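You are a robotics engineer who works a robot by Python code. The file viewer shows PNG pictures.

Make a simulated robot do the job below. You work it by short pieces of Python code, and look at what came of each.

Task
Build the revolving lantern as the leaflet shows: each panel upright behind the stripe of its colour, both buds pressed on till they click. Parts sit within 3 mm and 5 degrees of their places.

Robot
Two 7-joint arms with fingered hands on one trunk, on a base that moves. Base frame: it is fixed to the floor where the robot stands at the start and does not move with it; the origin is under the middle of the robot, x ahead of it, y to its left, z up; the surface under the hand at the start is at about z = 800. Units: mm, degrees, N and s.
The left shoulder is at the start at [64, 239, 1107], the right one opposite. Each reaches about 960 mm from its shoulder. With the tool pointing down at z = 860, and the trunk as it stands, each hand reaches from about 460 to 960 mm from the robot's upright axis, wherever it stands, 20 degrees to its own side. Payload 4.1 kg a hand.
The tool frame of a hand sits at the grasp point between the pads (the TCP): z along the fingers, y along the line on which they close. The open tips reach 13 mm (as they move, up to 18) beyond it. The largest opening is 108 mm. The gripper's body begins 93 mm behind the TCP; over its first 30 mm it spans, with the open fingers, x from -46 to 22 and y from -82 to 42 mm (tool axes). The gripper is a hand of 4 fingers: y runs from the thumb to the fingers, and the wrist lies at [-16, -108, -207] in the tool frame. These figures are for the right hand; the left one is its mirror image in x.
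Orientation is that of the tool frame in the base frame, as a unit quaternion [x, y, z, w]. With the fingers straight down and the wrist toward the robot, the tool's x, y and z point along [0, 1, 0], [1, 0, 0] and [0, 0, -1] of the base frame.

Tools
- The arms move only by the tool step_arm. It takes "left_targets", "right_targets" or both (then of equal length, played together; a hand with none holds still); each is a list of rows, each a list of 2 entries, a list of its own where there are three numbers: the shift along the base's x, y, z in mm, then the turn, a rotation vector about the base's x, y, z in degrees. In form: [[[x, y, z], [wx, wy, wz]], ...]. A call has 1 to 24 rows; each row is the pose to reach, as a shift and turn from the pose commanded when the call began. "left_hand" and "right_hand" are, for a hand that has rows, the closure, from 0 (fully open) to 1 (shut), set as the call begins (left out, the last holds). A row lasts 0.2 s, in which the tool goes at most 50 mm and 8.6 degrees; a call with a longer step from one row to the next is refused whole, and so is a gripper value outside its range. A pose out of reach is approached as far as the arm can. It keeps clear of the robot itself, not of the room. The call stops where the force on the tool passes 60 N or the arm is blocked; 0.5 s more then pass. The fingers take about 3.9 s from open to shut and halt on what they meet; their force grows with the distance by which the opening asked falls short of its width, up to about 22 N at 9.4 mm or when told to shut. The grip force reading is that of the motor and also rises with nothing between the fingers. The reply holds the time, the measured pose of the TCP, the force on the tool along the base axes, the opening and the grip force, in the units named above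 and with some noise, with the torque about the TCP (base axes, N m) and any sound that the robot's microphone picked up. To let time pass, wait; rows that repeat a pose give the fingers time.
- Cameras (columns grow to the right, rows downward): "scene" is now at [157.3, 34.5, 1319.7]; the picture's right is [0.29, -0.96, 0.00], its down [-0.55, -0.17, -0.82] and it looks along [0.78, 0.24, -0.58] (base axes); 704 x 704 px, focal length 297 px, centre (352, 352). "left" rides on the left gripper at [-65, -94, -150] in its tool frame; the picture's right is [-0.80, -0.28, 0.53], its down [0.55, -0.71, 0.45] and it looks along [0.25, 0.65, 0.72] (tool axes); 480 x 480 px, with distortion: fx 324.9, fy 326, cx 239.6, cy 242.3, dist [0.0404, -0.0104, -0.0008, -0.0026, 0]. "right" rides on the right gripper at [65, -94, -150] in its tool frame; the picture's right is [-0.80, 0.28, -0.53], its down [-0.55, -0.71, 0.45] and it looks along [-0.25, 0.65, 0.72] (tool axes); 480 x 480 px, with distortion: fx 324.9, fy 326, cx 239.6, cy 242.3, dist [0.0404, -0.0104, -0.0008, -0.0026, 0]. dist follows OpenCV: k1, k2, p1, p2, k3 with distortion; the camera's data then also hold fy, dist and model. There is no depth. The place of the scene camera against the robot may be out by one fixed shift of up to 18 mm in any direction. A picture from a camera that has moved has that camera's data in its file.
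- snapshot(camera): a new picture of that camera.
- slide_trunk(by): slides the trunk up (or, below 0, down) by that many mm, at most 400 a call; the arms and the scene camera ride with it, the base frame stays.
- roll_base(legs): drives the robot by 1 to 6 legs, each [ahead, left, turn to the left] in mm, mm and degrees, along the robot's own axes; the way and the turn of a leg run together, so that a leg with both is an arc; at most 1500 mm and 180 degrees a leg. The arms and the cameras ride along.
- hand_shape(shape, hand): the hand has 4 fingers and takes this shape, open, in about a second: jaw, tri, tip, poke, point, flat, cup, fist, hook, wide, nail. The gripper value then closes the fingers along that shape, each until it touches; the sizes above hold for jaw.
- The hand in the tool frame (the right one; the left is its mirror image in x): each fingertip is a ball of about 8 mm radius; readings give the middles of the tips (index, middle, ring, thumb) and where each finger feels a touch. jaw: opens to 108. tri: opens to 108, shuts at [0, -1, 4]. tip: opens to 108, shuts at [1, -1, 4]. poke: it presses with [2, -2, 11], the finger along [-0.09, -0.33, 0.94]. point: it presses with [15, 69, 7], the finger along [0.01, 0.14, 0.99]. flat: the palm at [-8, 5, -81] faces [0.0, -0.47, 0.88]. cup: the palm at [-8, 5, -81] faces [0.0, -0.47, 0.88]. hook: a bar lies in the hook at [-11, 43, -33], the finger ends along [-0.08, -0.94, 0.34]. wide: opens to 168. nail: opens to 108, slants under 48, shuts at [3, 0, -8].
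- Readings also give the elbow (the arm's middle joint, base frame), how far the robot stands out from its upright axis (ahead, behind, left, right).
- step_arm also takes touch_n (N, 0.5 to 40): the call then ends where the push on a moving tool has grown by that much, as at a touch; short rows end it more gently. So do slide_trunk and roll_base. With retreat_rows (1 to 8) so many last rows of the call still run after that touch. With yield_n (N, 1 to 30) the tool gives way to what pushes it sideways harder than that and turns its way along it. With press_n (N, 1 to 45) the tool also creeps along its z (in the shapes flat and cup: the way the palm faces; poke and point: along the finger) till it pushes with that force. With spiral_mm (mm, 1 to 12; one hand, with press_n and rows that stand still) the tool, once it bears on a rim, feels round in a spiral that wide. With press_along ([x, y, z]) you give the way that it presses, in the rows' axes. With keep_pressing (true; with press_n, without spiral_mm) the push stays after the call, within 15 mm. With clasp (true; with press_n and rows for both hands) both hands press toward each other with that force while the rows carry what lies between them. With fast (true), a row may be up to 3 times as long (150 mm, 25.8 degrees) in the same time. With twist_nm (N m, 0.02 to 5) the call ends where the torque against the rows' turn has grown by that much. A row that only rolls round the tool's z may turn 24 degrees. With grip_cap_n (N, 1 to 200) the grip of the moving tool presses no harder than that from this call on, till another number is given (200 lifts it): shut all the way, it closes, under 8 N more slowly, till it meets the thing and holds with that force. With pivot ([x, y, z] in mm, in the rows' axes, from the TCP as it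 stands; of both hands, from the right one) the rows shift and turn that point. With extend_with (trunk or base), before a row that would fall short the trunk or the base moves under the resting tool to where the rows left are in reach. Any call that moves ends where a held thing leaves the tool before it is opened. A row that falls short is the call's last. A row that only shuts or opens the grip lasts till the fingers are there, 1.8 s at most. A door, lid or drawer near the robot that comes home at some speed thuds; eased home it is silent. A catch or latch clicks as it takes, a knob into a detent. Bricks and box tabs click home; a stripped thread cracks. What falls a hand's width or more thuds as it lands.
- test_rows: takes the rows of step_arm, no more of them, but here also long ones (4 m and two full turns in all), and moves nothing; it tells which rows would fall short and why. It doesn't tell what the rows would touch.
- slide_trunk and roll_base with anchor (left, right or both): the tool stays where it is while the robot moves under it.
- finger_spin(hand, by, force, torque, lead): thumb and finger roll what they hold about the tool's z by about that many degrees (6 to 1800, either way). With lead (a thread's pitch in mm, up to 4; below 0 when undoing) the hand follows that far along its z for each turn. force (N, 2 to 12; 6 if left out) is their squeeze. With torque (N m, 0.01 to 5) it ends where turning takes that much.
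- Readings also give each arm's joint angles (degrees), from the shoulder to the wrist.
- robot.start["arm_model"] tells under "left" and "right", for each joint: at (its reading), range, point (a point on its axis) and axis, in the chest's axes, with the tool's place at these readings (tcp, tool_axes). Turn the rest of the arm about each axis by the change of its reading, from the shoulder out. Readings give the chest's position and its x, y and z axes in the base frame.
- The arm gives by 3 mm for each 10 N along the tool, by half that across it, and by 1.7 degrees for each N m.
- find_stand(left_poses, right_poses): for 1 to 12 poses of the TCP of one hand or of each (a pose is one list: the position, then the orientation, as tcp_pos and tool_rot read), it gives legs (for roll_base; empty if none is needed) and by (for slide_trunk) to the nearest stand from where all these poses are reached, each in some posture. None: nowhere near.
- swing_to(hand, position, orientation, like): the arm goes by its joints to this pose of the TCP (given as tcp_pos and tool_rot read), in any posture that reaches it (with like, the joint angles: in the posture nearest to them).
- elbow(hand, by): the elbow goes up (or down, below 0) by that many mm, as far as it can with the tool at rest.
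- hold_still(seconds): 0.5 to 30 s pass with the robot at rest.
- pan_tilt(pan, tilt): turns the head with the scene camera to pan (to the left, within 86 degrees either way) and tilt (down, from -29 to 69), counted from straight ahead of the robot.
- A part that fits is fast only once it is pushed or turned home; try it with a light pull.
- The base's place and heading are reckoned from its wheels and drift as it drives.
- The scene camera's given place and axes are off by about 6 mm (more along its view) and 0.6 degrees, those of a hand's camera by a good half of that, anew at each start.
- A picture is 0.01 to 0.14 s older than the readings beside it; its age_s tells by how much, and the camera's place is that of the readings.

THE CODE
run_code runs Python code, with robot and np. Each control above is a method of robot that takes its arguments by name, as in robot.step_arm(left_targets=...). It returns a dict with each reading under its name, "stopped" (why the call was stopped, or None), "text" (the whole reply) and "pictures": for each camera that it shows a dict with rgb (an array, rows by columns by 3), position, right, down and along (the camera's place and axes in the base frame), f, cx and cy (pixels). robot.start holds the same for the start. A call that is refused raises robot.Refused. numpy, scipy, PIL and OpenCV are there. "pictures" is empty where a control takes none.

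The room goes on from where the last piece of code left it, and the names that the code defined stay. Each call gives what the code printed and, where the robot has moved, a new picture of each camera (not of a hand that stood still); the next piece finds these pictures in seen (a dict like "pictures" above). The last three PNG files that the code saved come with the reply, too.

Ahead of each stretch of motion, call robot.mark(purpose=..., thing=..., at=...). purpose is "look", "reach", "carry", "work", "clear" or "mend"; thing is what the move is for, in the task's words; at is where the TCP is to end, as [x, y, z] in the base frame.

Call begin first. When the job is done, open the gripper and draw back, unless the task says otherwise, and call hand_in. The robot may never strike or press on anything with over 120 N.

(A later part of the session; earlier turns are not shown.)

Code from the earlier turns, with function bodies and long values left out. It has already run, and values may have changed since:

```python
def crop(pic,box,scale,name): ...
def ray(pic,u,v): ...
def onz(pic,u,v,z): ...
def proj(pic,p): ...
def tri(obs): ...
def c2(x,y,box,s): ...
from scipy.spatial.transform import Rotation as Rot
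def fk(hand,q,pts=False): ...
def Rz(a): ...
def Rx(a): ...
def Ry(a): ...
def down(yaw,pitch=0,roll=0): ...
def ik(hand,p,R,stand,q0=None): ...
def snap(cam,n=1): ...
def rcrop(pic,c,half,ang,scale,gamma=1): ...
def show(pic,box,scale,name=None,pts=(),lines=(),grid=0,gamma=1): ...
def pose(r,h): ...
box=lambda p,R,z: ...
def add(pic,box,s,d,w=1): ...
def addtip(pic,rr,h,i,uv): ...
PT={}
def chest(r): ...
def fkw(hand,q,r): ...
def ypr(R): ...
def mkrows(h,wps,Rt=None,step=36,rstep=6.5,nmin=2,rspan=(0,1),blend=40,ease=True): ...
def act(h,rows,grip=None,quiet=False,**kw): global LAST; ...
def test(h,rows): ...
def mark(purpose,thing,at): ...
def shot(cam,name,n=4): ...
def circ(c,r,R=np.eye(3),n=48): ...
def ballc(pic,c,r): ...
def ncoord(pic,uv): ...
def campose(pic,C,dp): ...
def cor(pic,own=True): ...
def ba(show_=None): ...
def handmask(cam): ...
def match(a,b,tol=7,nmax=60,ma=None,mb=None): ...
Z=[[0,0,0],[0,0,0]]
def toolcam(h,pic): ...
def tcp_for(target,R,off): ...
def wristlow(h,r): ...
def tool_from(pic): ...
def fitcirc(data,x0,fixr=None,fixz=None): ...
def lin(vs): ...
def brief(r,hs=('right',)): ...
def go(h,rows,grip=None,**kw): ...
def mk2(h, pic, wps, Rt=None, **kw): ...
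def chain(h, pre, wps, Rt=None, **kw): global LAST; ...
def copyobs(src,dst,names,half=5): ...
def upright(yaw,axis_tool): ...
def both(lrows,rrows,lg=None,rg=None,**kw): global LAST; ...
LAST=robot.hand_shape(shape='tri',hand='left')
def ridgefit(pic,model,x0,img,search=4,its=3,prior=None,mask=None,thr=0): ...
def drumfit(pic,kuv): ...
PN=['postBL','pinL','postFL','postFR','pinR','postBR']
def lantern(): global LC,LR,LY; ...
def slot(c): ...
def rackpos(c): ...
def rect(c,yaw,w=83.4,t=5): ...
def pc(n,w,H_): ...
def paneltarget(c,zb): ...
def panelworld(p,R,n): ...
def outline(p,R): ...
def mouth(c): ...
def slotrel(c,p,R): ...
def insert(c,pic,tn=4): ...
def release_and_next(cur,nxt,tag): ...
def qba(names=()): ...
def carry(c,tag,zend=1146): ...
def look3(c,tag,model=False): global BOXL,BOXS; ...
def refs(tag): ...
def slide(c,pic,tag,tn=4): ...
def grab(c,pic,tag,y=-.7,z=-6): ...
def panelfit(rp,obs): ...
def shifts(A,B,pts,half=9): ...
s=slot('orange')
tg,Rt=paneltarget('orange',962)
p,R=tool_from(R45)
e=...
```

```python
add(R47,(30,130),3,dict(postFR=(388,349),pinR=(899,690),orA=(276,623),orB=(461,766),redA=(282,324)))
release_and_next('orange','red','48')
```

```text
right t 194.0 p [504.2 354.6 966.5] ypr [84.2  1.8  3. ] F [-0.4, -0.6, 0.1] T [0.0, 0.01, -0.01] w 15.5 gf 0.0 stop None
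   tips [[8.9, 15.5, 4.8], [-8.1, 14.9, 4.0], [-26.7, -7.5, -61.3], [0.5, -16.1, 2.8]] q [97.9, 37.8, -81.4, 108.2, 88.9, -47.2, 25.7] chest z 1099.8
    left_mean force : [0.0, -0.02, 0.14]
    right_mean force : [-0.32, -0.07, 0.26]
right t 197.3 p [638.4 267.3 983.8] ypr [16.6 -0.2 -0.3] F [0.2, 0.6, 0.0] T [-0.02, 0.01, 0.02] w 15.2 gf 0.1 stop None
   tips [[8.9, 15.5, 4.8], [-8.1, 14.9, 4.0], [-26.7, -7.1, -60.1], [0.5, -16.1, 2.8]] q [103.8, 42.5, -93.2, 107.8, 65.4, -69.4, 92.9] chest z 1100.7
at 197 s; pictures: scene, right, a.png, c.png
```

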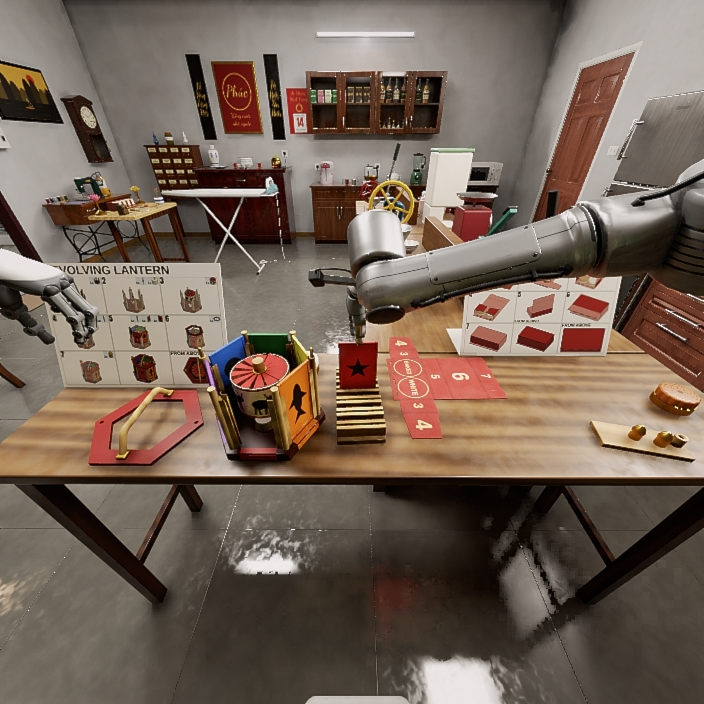

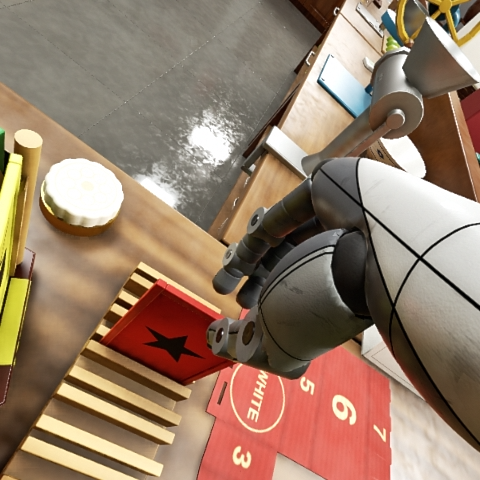

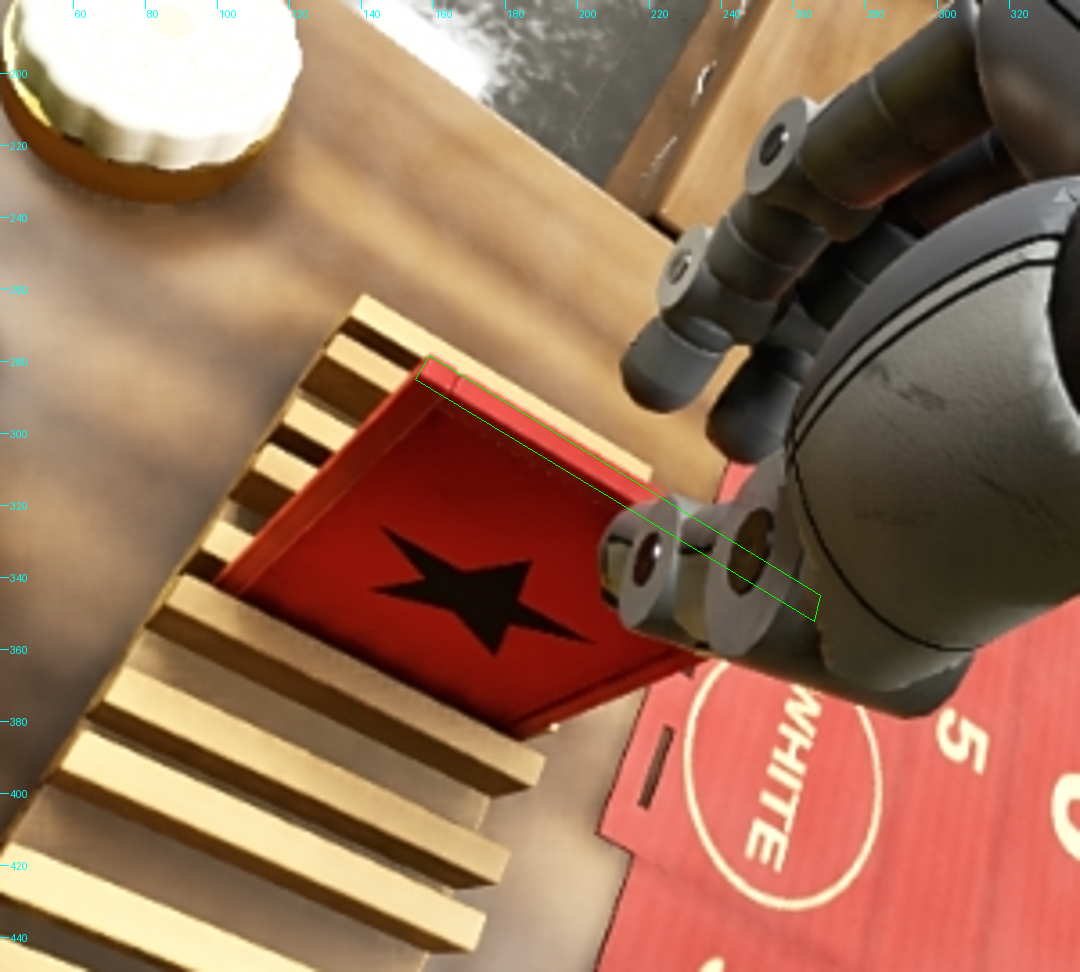

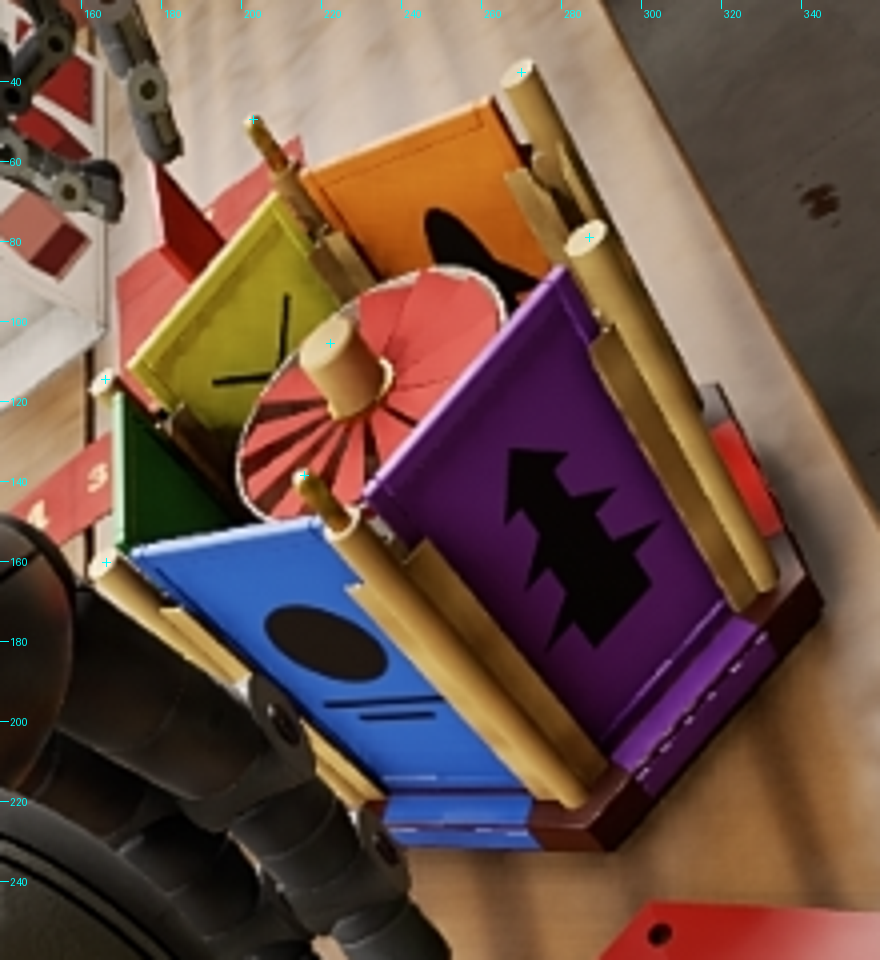

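```python
ok=grab('red',R48,'49',y=-.8);print(ok)
if ok: carry('red','50',zend=1142)
```

```text
trim [  0.    0.2 -25.6]
right t 198.7 p [639.9 267.1 957.6] ypr [16.6 -0.2  0.1] F [-0.1, 0.9, -0.7] T [-0.02, -0.01, 0.03] w 15.2 gf 0.0 stop None
   tips [[8.9, 15.5, 4.8], [-8.1, 14.9, 4.0], [-26.7, -7.1, -60.1], [0.5, -16.1, 2.8]] q [101.4, 41.9, -93.9, 108.0, 62.3, -68.5, 94.5] chest z 1100.7
right t 200.2 p [639.8 267.1 957.5] ypr [16.6 -0.2  0.3] F [0.4, -0.2, -0.3] T [0.02, 0.01, 0.01] w 1.7 gf 11.9 stop None
   tips [[10.2, 6.7, 5.1], [-9.8, 8.2, 2.8], [-27.1, -7.5, -64.8], [0.9, -8.3, 2.7]] q [101.3, 41.9, -93.9, 108.0, 62.3, -68.5, 94.6] chest z 1100.7
    left_mean force : [-0.09, 0.18, 0.15]
    right_mean force : [-0.18, -0.17, 0.46]
    right_touch : [[10.7, 2.0, 3.6], [-10.3, 1.8, 2.7], None, [1.1, -2.9, 3.5]]
True
right t 204.7 p [ 442.5  414.5 1143.4] ypr [14.5  0.4 -0. ] F [-0.5, -0.3, -0.7] T [0.0, 0.0, 0.01] w 0.8 gf 11.7 stop None
   tips [[10.2, 6.7, 5.1], [-10.3, 8.0, 3.5], [-27.1, -4.5, -70.5], [1.2, -9.4, 2.8]] q [128.4, 24.0, -81.7, 100.1, 90.8, -84.4, 103.9] chest z 1100.2
    right_touch : [[9.8, 2.0, 3.7], [-9.9, 2.1, 2.7], None, [0.6, -3.0, 2.8]]
at 205 s; pictures: scene, right, a.png, b.png, c.png
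```

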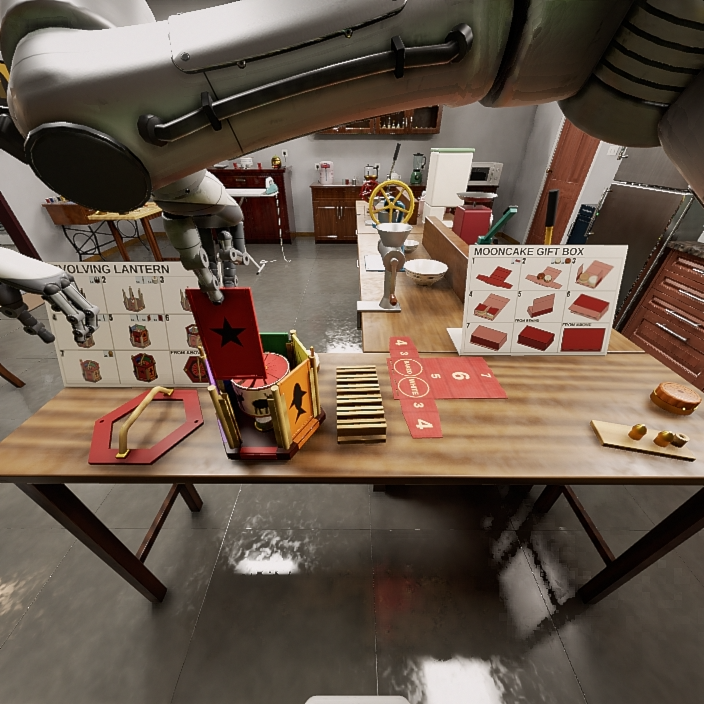

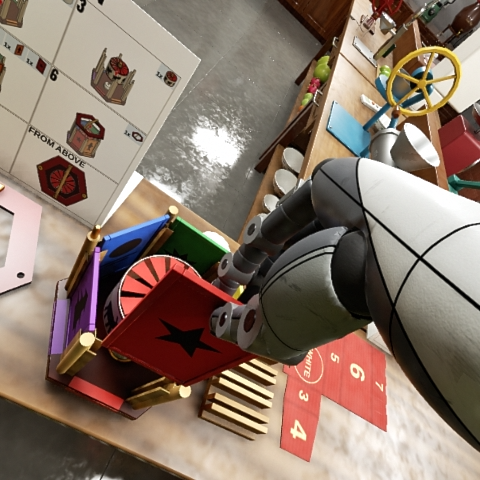

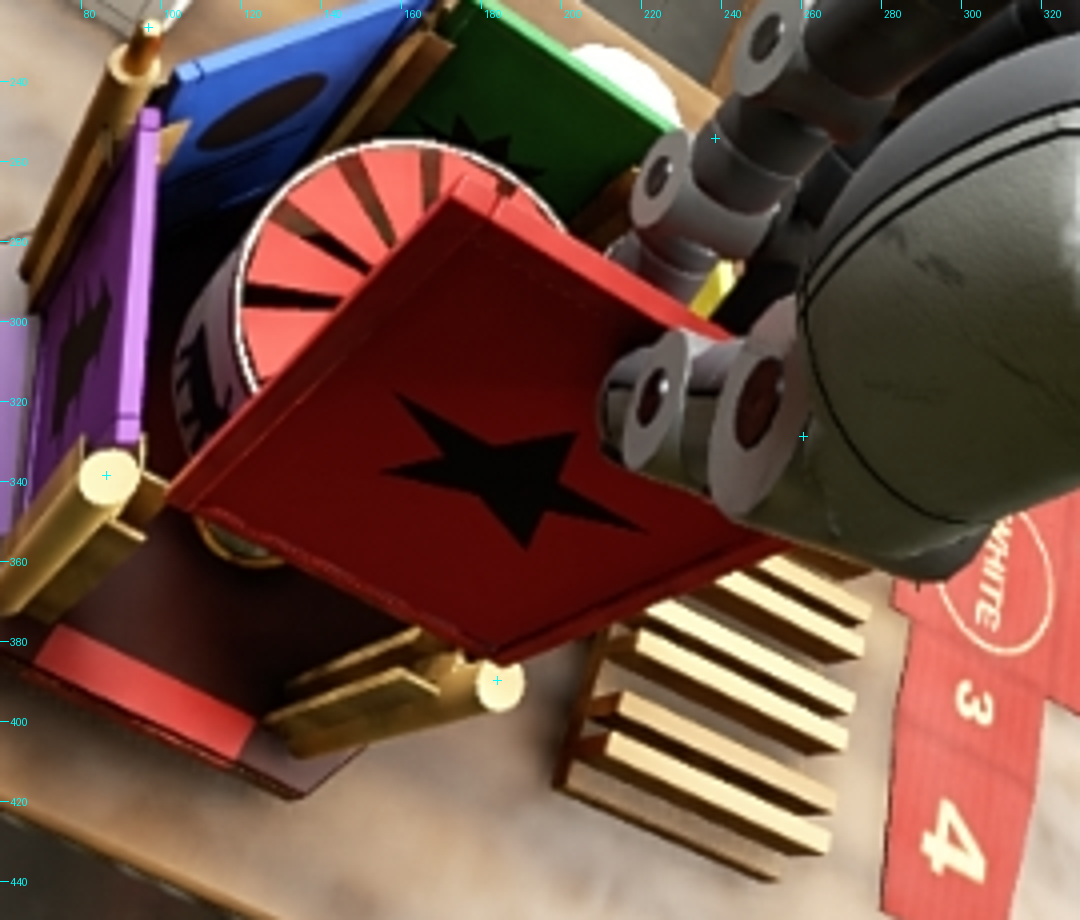

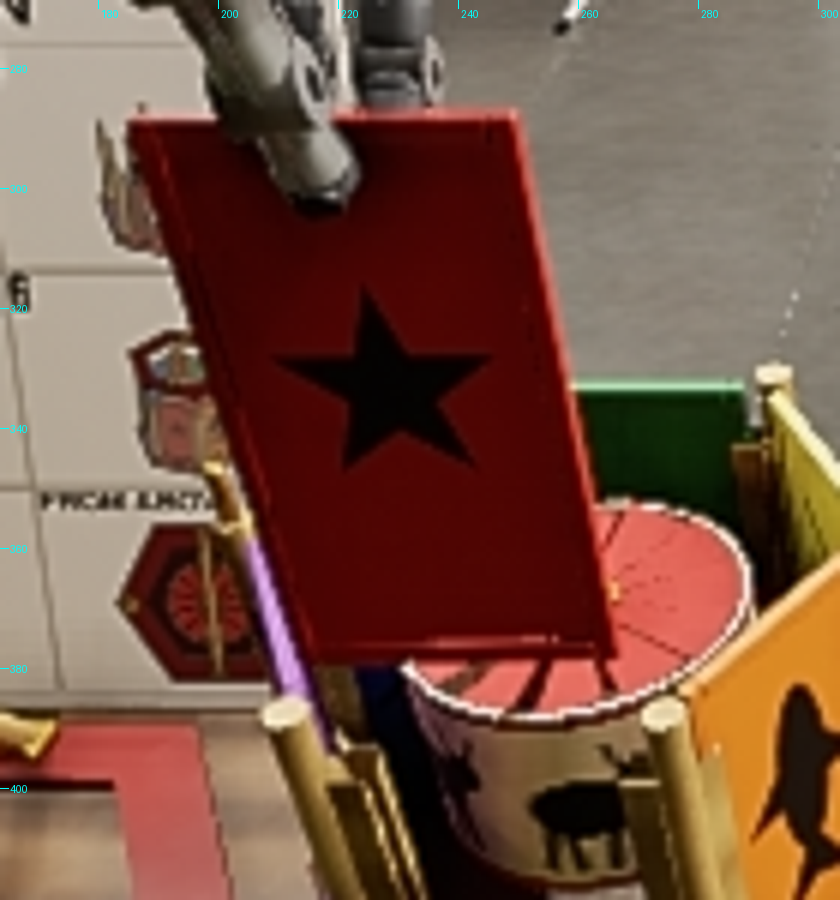

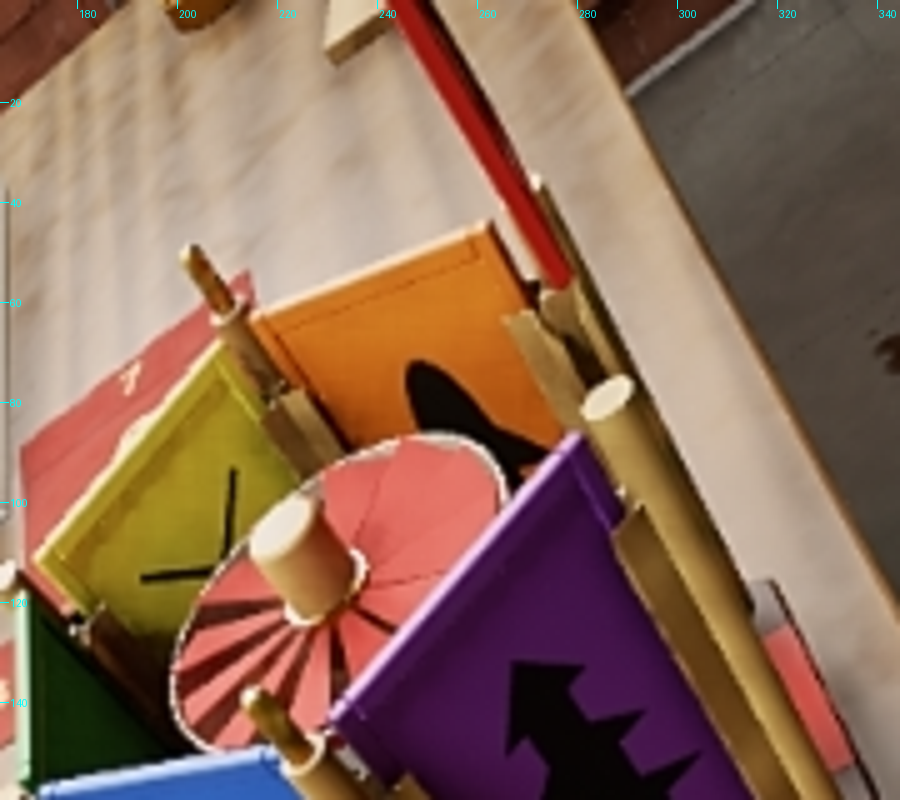

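```python
add(S50,BOXS,6,dict(postFL=(286,714),postFR=(664,714),postBR=(773,374)));add(L50,BOXL,5,dict(postFL=(608,398),pinL=(253,697),pinR=(191,254)))
refs('50');add(R50,(60,220),4,dict(postFL=(109,478),postFR=(500,685),pinL=(151,28),redA=(59,623),redB=(256,717)))
qba()
pt,pR,e=panelfit(R50,[(R50,(60,220),4,dict(BLn=(164,501),BRn=(502,668),TLn=(450,197))),(S50,BOXS,6,dict(TLn=(128,123),TRn=(512,120),BLn=(307,665),BRn=(611,658))),(L50,BOXL,5,dict(BLm=(564,291)))])
slotrel('red',*tool_from(R50))
if e<1.8:
    tg,Rt=paneltarget('red',963);p,R=tool_from(R50);d=tg-p;rv=Rot.from_matrix(Rt@R.T).as_rotvec(degrees=True);print(d,rv)
    fr=[.3,.7,1,1,1,1,1,1,1,1];zz=np.array([.04,.1,.18,.28,.4,.54,.68,.82,.93,1])
    r=go('right',[[[d[0]*f,d[1]*f,d[2]*z],(rv*f).tolist()] for f,z in zip(fr,zz)],touch_n=3)
    look3('red','51',model=True)
```

```text
copied 1
copied 2
  L50 [-0.16, -0.07, -0.11, -0.04, 0.02, -0.05]
  R50 [0.12, 0.34, -0.02, 0.01, 0.03, 0.07]
lantern [524.3 434.8   0. ] yaw 14.10 R 103.40
panel [-0.16, 0.36, -4.12, 2.55, -0.31, -0.52] res px [0.4, -0.6, -0.1, -0.1, -0.2, -0.1, 0.4, 0.2, -0.1, 0.1, -1.0, -0.1, 1.1, 0.5, 0.4, -0.7]
   BLm along 40.2 across -7.0 z 998.1
   BRm along -43.2 across -5.6 z 998.5
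   TLm along 41.1 across 0.7 z 1146.5
   TRm along -42.3 across 2.1 z 1146.9
[ -1.3   0.3 -35.1] [ 1.  -2.8 -0.9]
right t 207.2 p [ 441.1  413.8 1107.2] ypr [13.3 -2.5  0.4] F [0.5, 0.5, 1.0] T [0.01, -0.03, -0.02] w 0.8 gf 11.6 stop None
   tips [[10.2, 6.7, 5.1], [-10.3, 8.0, 3.5], [-27.1, -4.5, -70.5], [1.2, -9.4, 2.8]] q [126.9, 23.0, -84.3, 104.9, 85.4, -83.4, 111.1] chest z 1100.3
    right_touch : [[9.2, 2.5, 3.9], [-9.8, 1.1, 2.5], None, [0.4, -3.8, 3.0]]
   BLm along 41.1 across -1.0 z 963.7
   BRm along -42.3 across -1.4 z 963.7
   TLm along 41.2 across -0.9 z 1112.3
   TRm along -42.2 across -1.4 z 1112.3
at 207 s; pictures: scene, right, a.png, b.png, c.png
```

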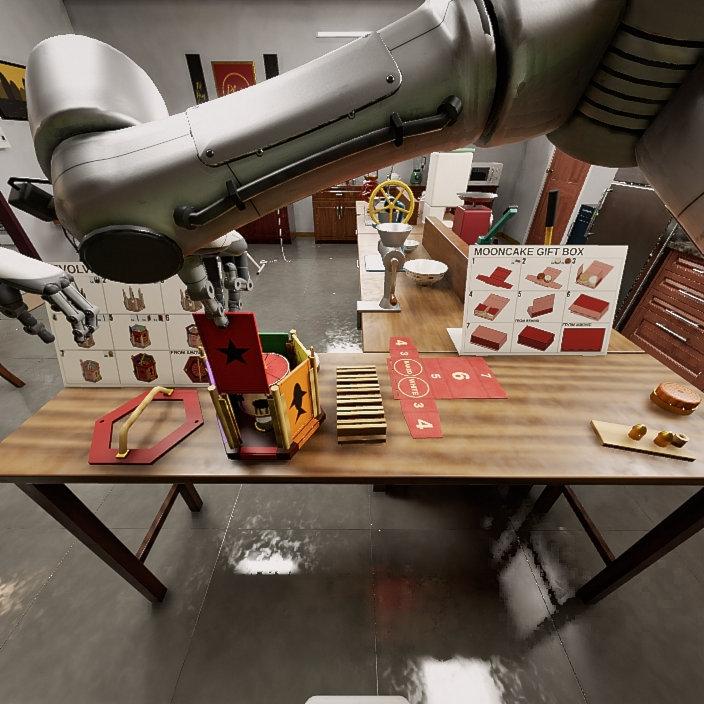

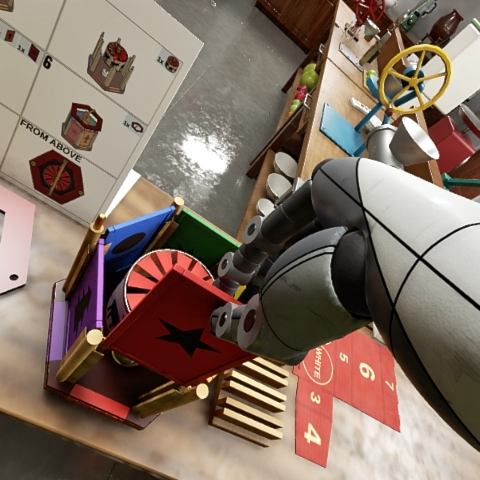

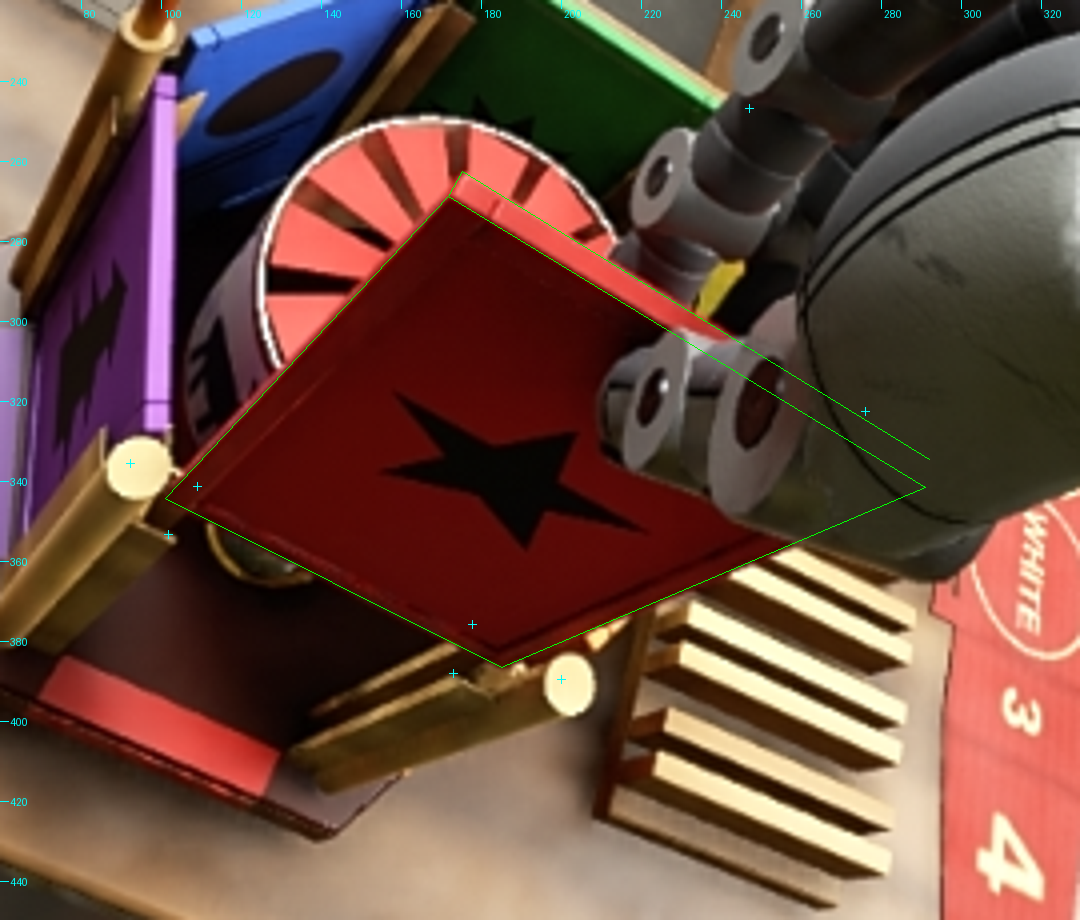

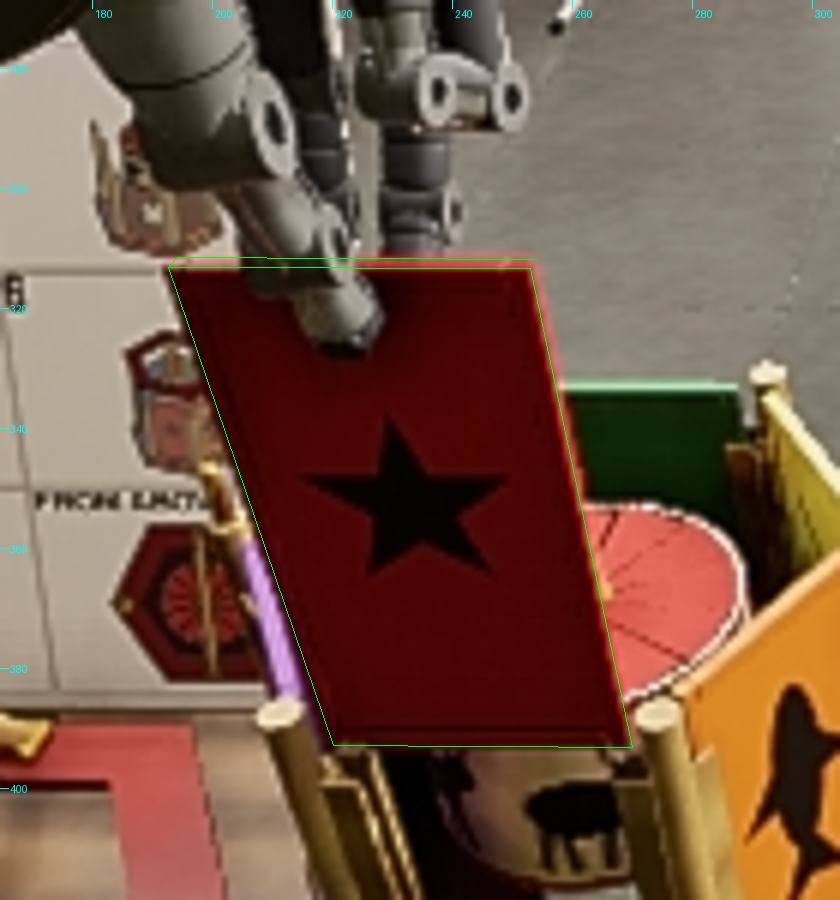

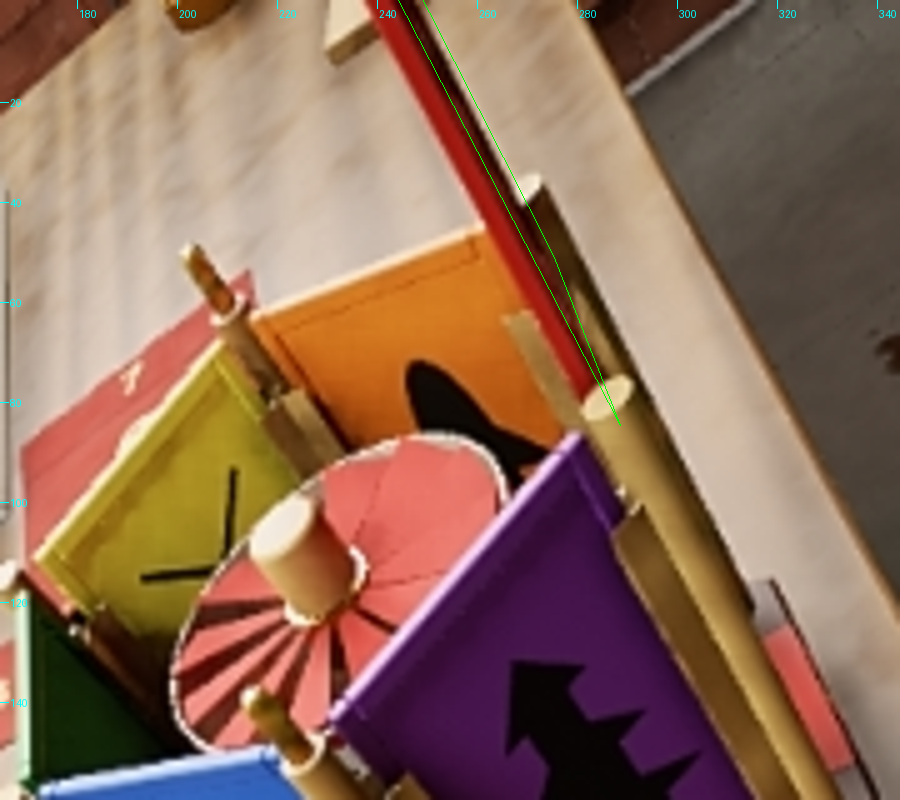

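```python
add(R51,(60,220),4,dict(postFL=(139,468),postFR=(570,684),redA=(64,655),redB=(281,751)))
qba()
r=insert('red',R51)
shot('right','R52');shot('left','L52');shot('scene','S52')
show(cor(R52),(30,130,360,480),3,'a.png',grid=20,pts=[PT[n] for n in PN])
show(cor(L52),(230,230,460,450),4,'c.png',grid=20,pts=[PT['holeL'],PT['holeR']])
```

```text
R50 [0.13, 0.29, -0.02, 0.0, 0.03, 0.06]
  R51 [-0.06, 0.61, -0.12, 0.14, 0.06, 0.07]
lantern [524.2 434.8   0. ] yaw 14.11 R 103.39
   BLm along 42.7 across -0.9 z 963.4
   BRm along -40.7 across -1.3 z 963.3
   TLm along 42.4 across -0.8 z 1112.0
   TRm along -41.0 across -1.2 z 1111.9
trim [ 1.3 -0.7] depth 136.35710597574757
right t 214.2 p [441.6 414.3 968.1] ypr [13.3 -2.6  0.4] F [-1.0, 0.7, 2.4] T [-0.02, 0.03, -0.02] w 1.0 gf 12.1 stop None
   tips [[10.2, 6.7, 5.1], [-10.3, 8.0, 3.5], [-27.1, -4.5, -70.5], [1.2, -9.4, 2.8]] q [117.6, 17.5, -94.1, 111.0, 71.4, -79.0, 123.8] chest z 1100.8
    right_touch : [[10.2, 1.6, 4.3], [-9.5, 1.2, 2.8], None, [1.3, -3.0, 3.1]]
   BLm along 42.1 across 0.2 z 823.7
   BRm along -41.3 across -0.2 z 823.5
   TLm along 41.8 across 0.1 z 972.3
   TRm along -41.6 across -0.3 z 972.1
at 214 s; pictures: scene, right, a.png, c.png
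```

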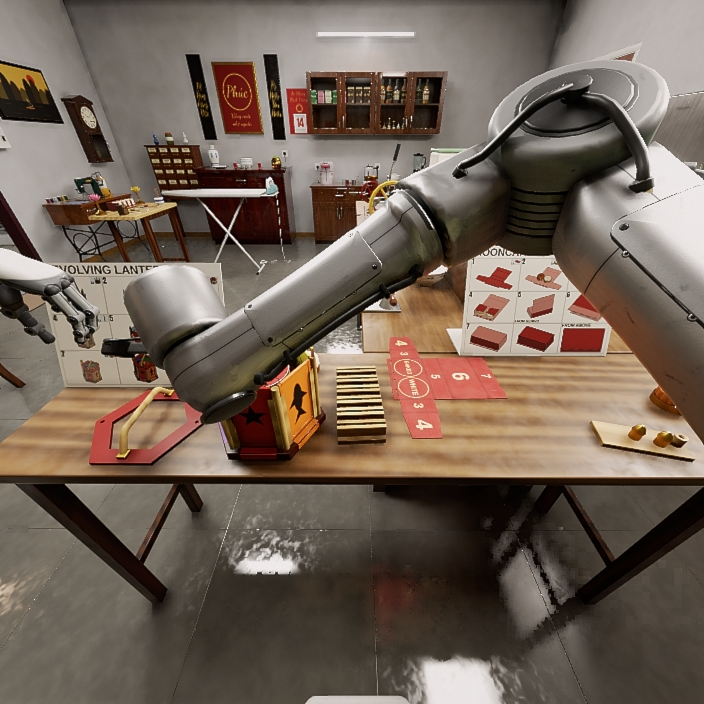

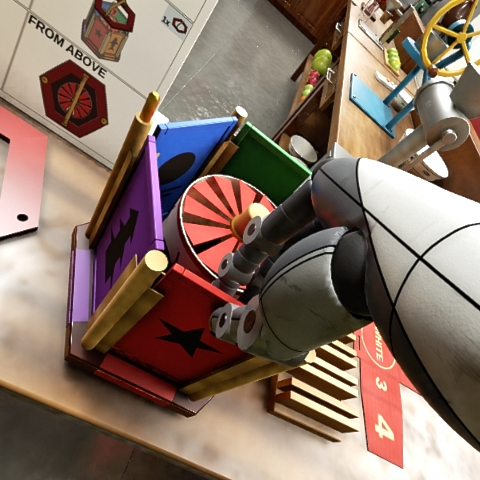

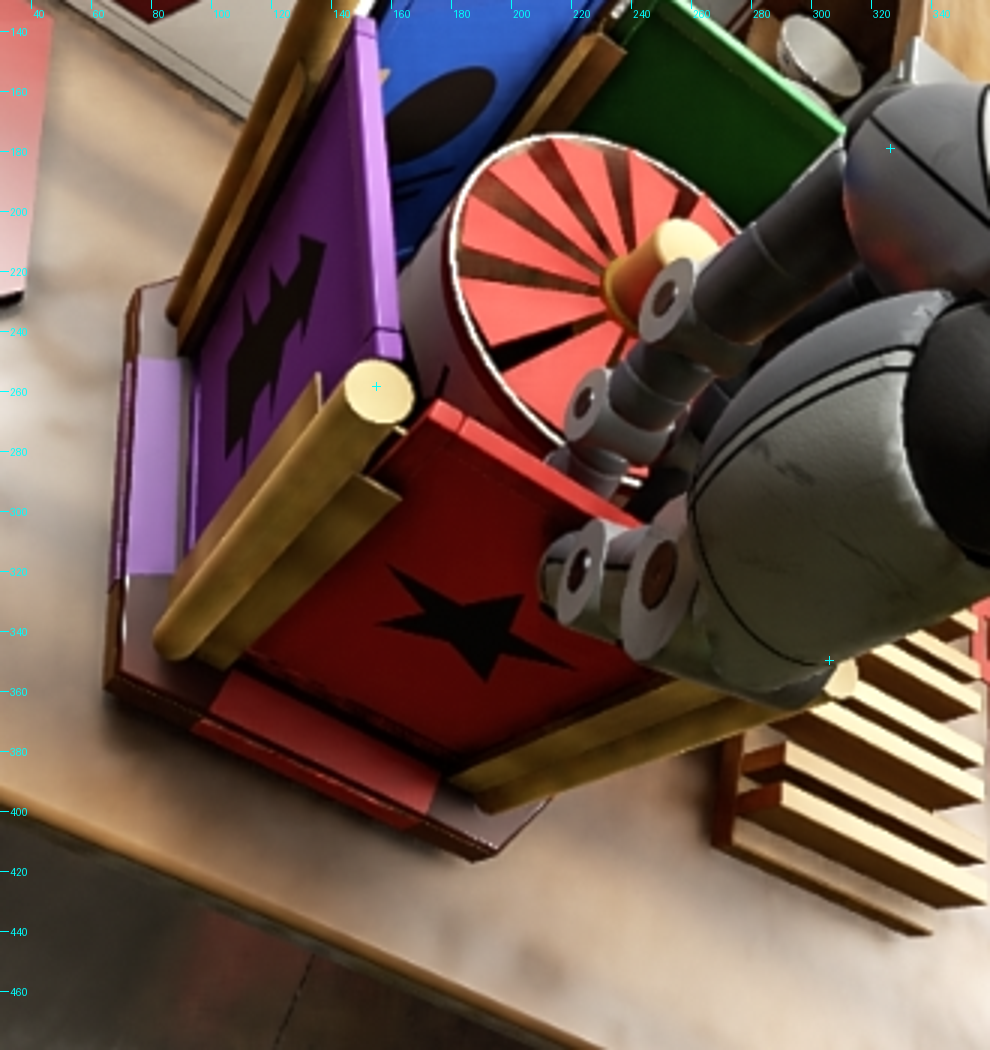

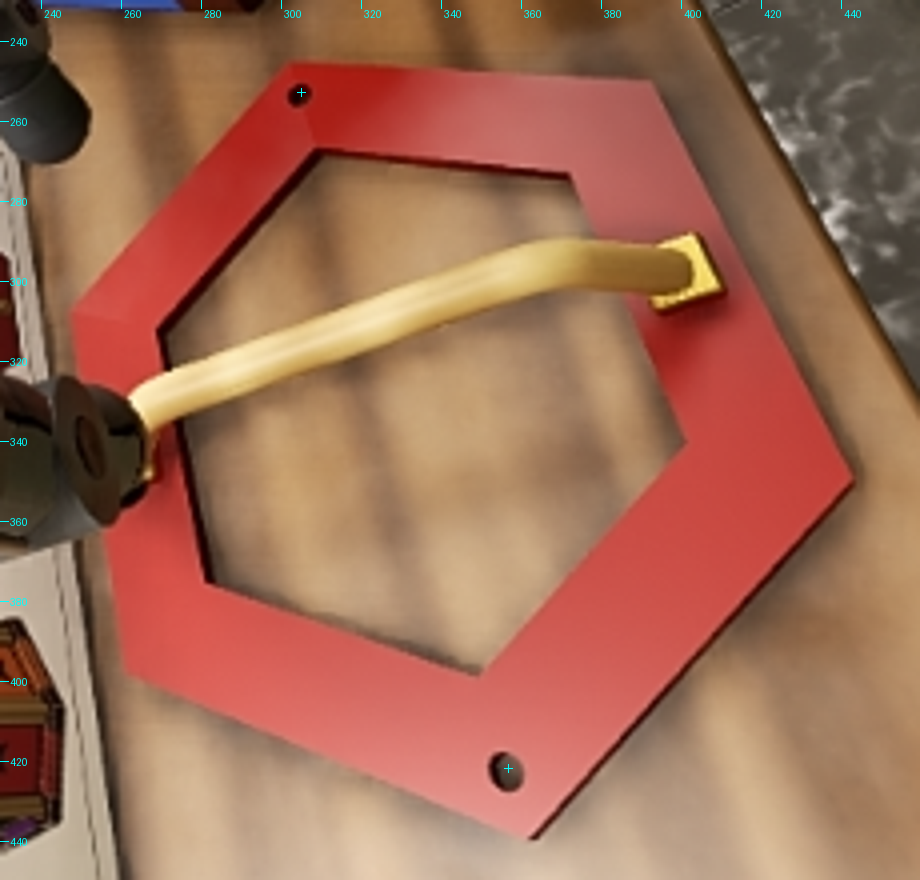

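```python
hL,hR=PT['holeL'],PT['holeR'];fc=(hL+hR)/2;nv=(hL-hR);nv[2]=0;nv/=np.linalg.norm(nv);uv_=np.array([nv[1],-nv[0],0])
print(hL,hR,fc,np.linalg.norm(hL-hR),np.degrees(np.arctan2(nv[1],nv[0])),'pins',np.linalg.norm(PT['pinL']-PT['pinR']))
for pic,box,s_,L in [(R7,(0,140),3,[(330,22),(400,38),(470,60),(540,85)]),(L52,(230,230),4,[(200,381),(300,342),(400,308),(500,273)]),(S19,(100,250),5,[(150,875),(200,810),(250,745)])]:
    out=[]
    for a in L:
        o,d=ray(cor(pic),*c2(*a,box,s_));X=o+d*((fc-o)@nv)/(d@nv);out.append(((X-fc)@uv_,X[2]))
    print(pic['name'],np.array(out).round(1).tolist())
b1,b2=PT['bud1'],PT['bud2'];print(b1,b2)
prof=[(0,2.5),(6,7.5),(12,10.7),(18,11.8),(24,11),(34,11)]
show(cor(R6),(295,345,385,415),11,'a.png',lines=[circ(b2-[0,0,z],r_) for z,r_ in prof])
show(cor(R11a),(60,255,180,355),9,'b.png',lines=[circ(b-[0,0,z],r_) for z,r_ in prof[3:] for b in (b1,b2)])
show(cor(S5),(372,342,412,372),25,'c.png',lines=[circ(b1-[0,0,z],r_) for z,r_ in prof])
```

```text
[424.3 789.8 807.8] [474.8 589.2 808. ] [449.6 689.5 807.9] 206.83997471384245 104.12553935513895 pins 206.82039725816853
R7 [[-50.7, 850.4], [-20.7, 852.8], [12.9, 851.5], [50.6, 847.9]]
L52 [[42.0, 851.2], [9.4, 853.3], [-19.8, 852.2], [-47.6, 851.9]]
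S19 [[-41.0, 849.0], [-6.4, 849.7], [31.5, 850.5]]
[ 658.1 -311.9  848. ] [ 651.5 -353.   847.6]
at 214 s; pictures: a.png, b.png, c.png
```

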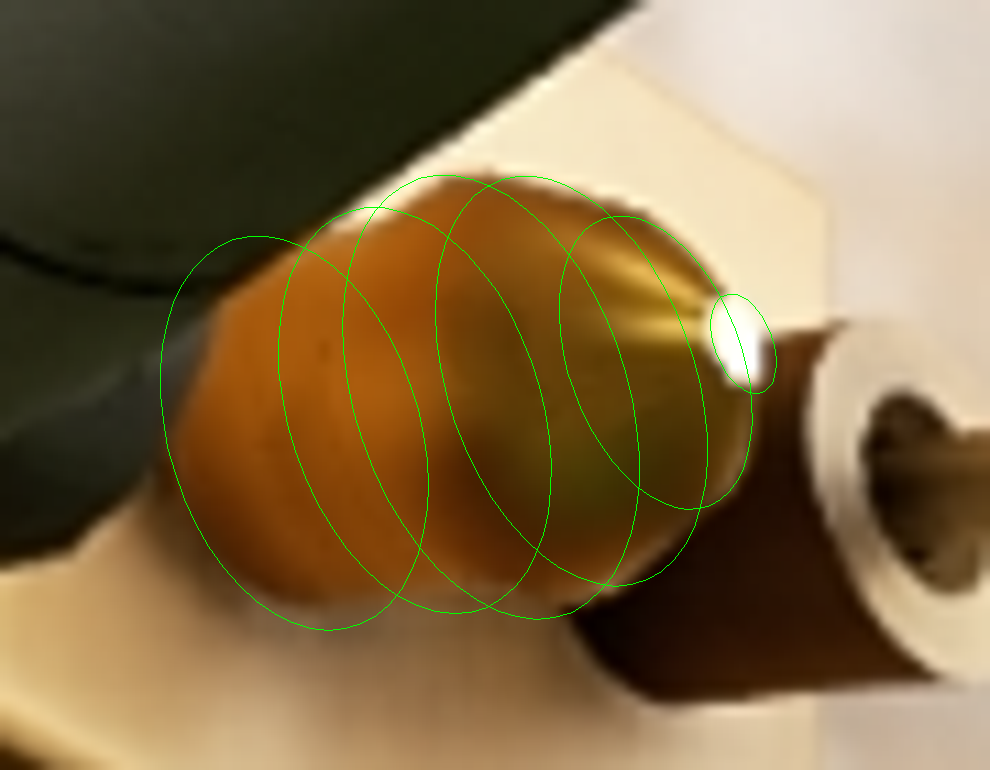

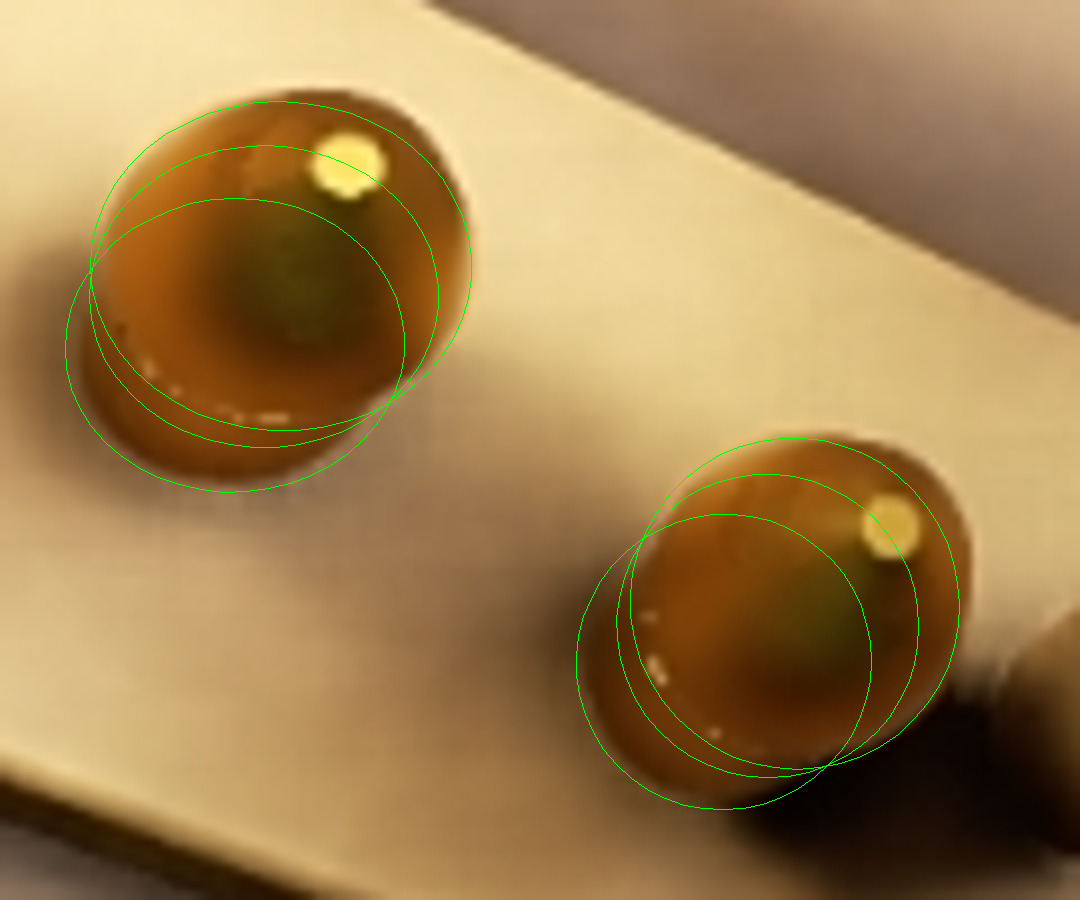

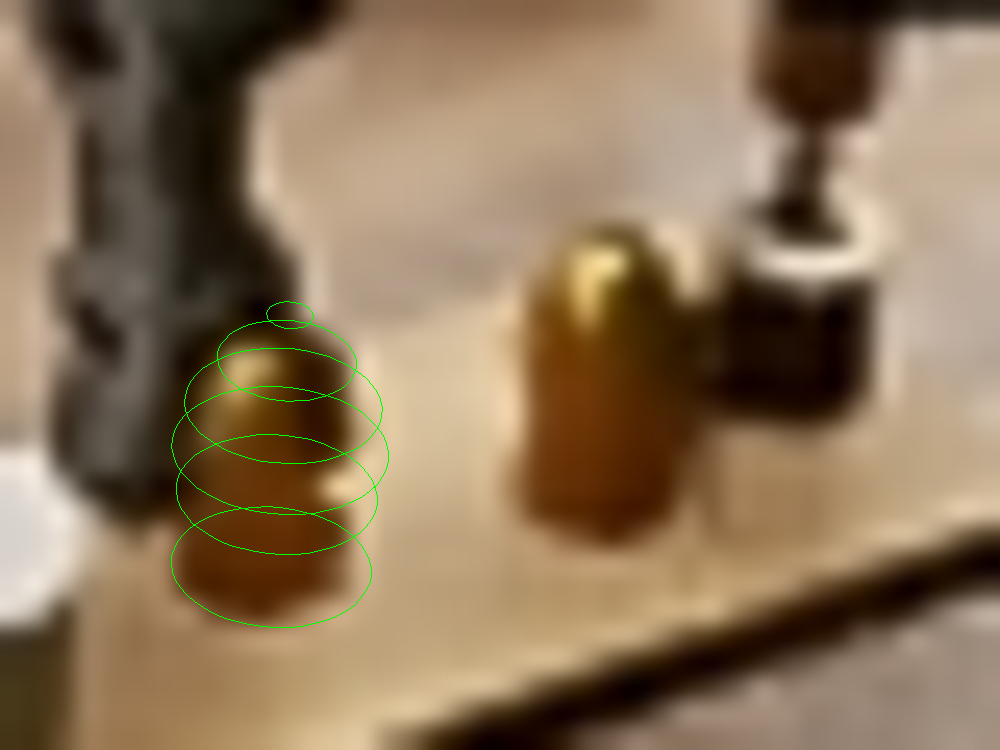

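```python
p,_=pose(LAST,'right')
mark("clear","red panel",(p[0],p[1],1040))
act('right',[Z],grip=0.87)
FY=np.degrees(np.arctan2(nv[1],nv[0]))-180
mark("reach","top frame",(fc[0],fc[1],855))
rr_=mkrows('right',[(p[0],p[1],1060),(600,20,1060),(b1[0],b1[1],960),(b1[0],b1[1],880)],down(0),step=47,blend=45,rspan=(0.12,0.9))
lr_=mkrows('left',[(fc[0],fc[1],885)],down(FY),nmin=len(rr_));print(len(rr_))
r=both(lr_,rr_)
shot('right','R53');shot('scene','S53',6);shot('left','L53')
p,R=pose(r,'left');hc=np.array([fc[0],fc[1],852.5])
show(cor(L53),(120,100,480,480),3,'a.png',grid=20,pts=[hL,hR,hc,hc+20*uv_,hc-20*uv_])
show(cor(R53),(130,220,330,420),4,'b.png',grid=20,pts=[b1,b2,PT['holder']])
show(cor(S53),(70,310,350,480),4,'c.png',grid=20,pts=[hL,hR,hc])
```

```text
right t 215.7 p [441.2 413.5 967.4] ypr [13.3 -2.4  0.3] F [0.6, 0.2, 0.6] T [-0.01, 0.01, -0.01] w 14.3 gf 0.0 stop None
   tips [[9.9, 14.0, 2.9], [-9.9, 14.1, 5.0], [-27.1, -8.3, -61.2], [-0.1, -16.9, 2.8]] q [117.6, 17.4, -94.1, 111.0, 71.3, -79.0, 123.8] chest z 1100.7
    left_mean force : [0.11, 0.03, -0.16]
    right_mean force : [-0.04, 0.02, 1.18]
22
left t 221.2 p [450.3 687.4 886.8] ypr [-75.8   0.2  -0.1] F [-0.2, 0.0, 0.0] T [0.01, -0.03, 0.02] w 35.5 gf 0.0 stop None
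   tips [[-8.6, 25.9, 4.1], [9.6, 25.9, 4.2], [26.6, -7.3, -60.0], [1.3, -26.8, 3.2]] q [42.9, 68.1, -21.2, 83.0, 110.3, -96.2, -67.8] chest z 1100.7
right t 221.2 p [ 658.1 -312.1  879.9] ypr [-0.  -0.3  0.2] F [0.1, -0.4, -0.2] T [0.03, 0.03, 0.0] w 14.4 gf 0.1 stop None
   tips [[9.9, 14.6, 3.4], [-9.9, 14.1, 5.0], [-27.6, -7.8, -60.4], [-0.1, -16.9, 2.8]] q [83.4, 105.6, -109.1, 116.9, 54.6, -35.0, 66.0] chest z 1100.7
at 221 s; pictures: scene, right, left, a.png, b.png, c.png
```

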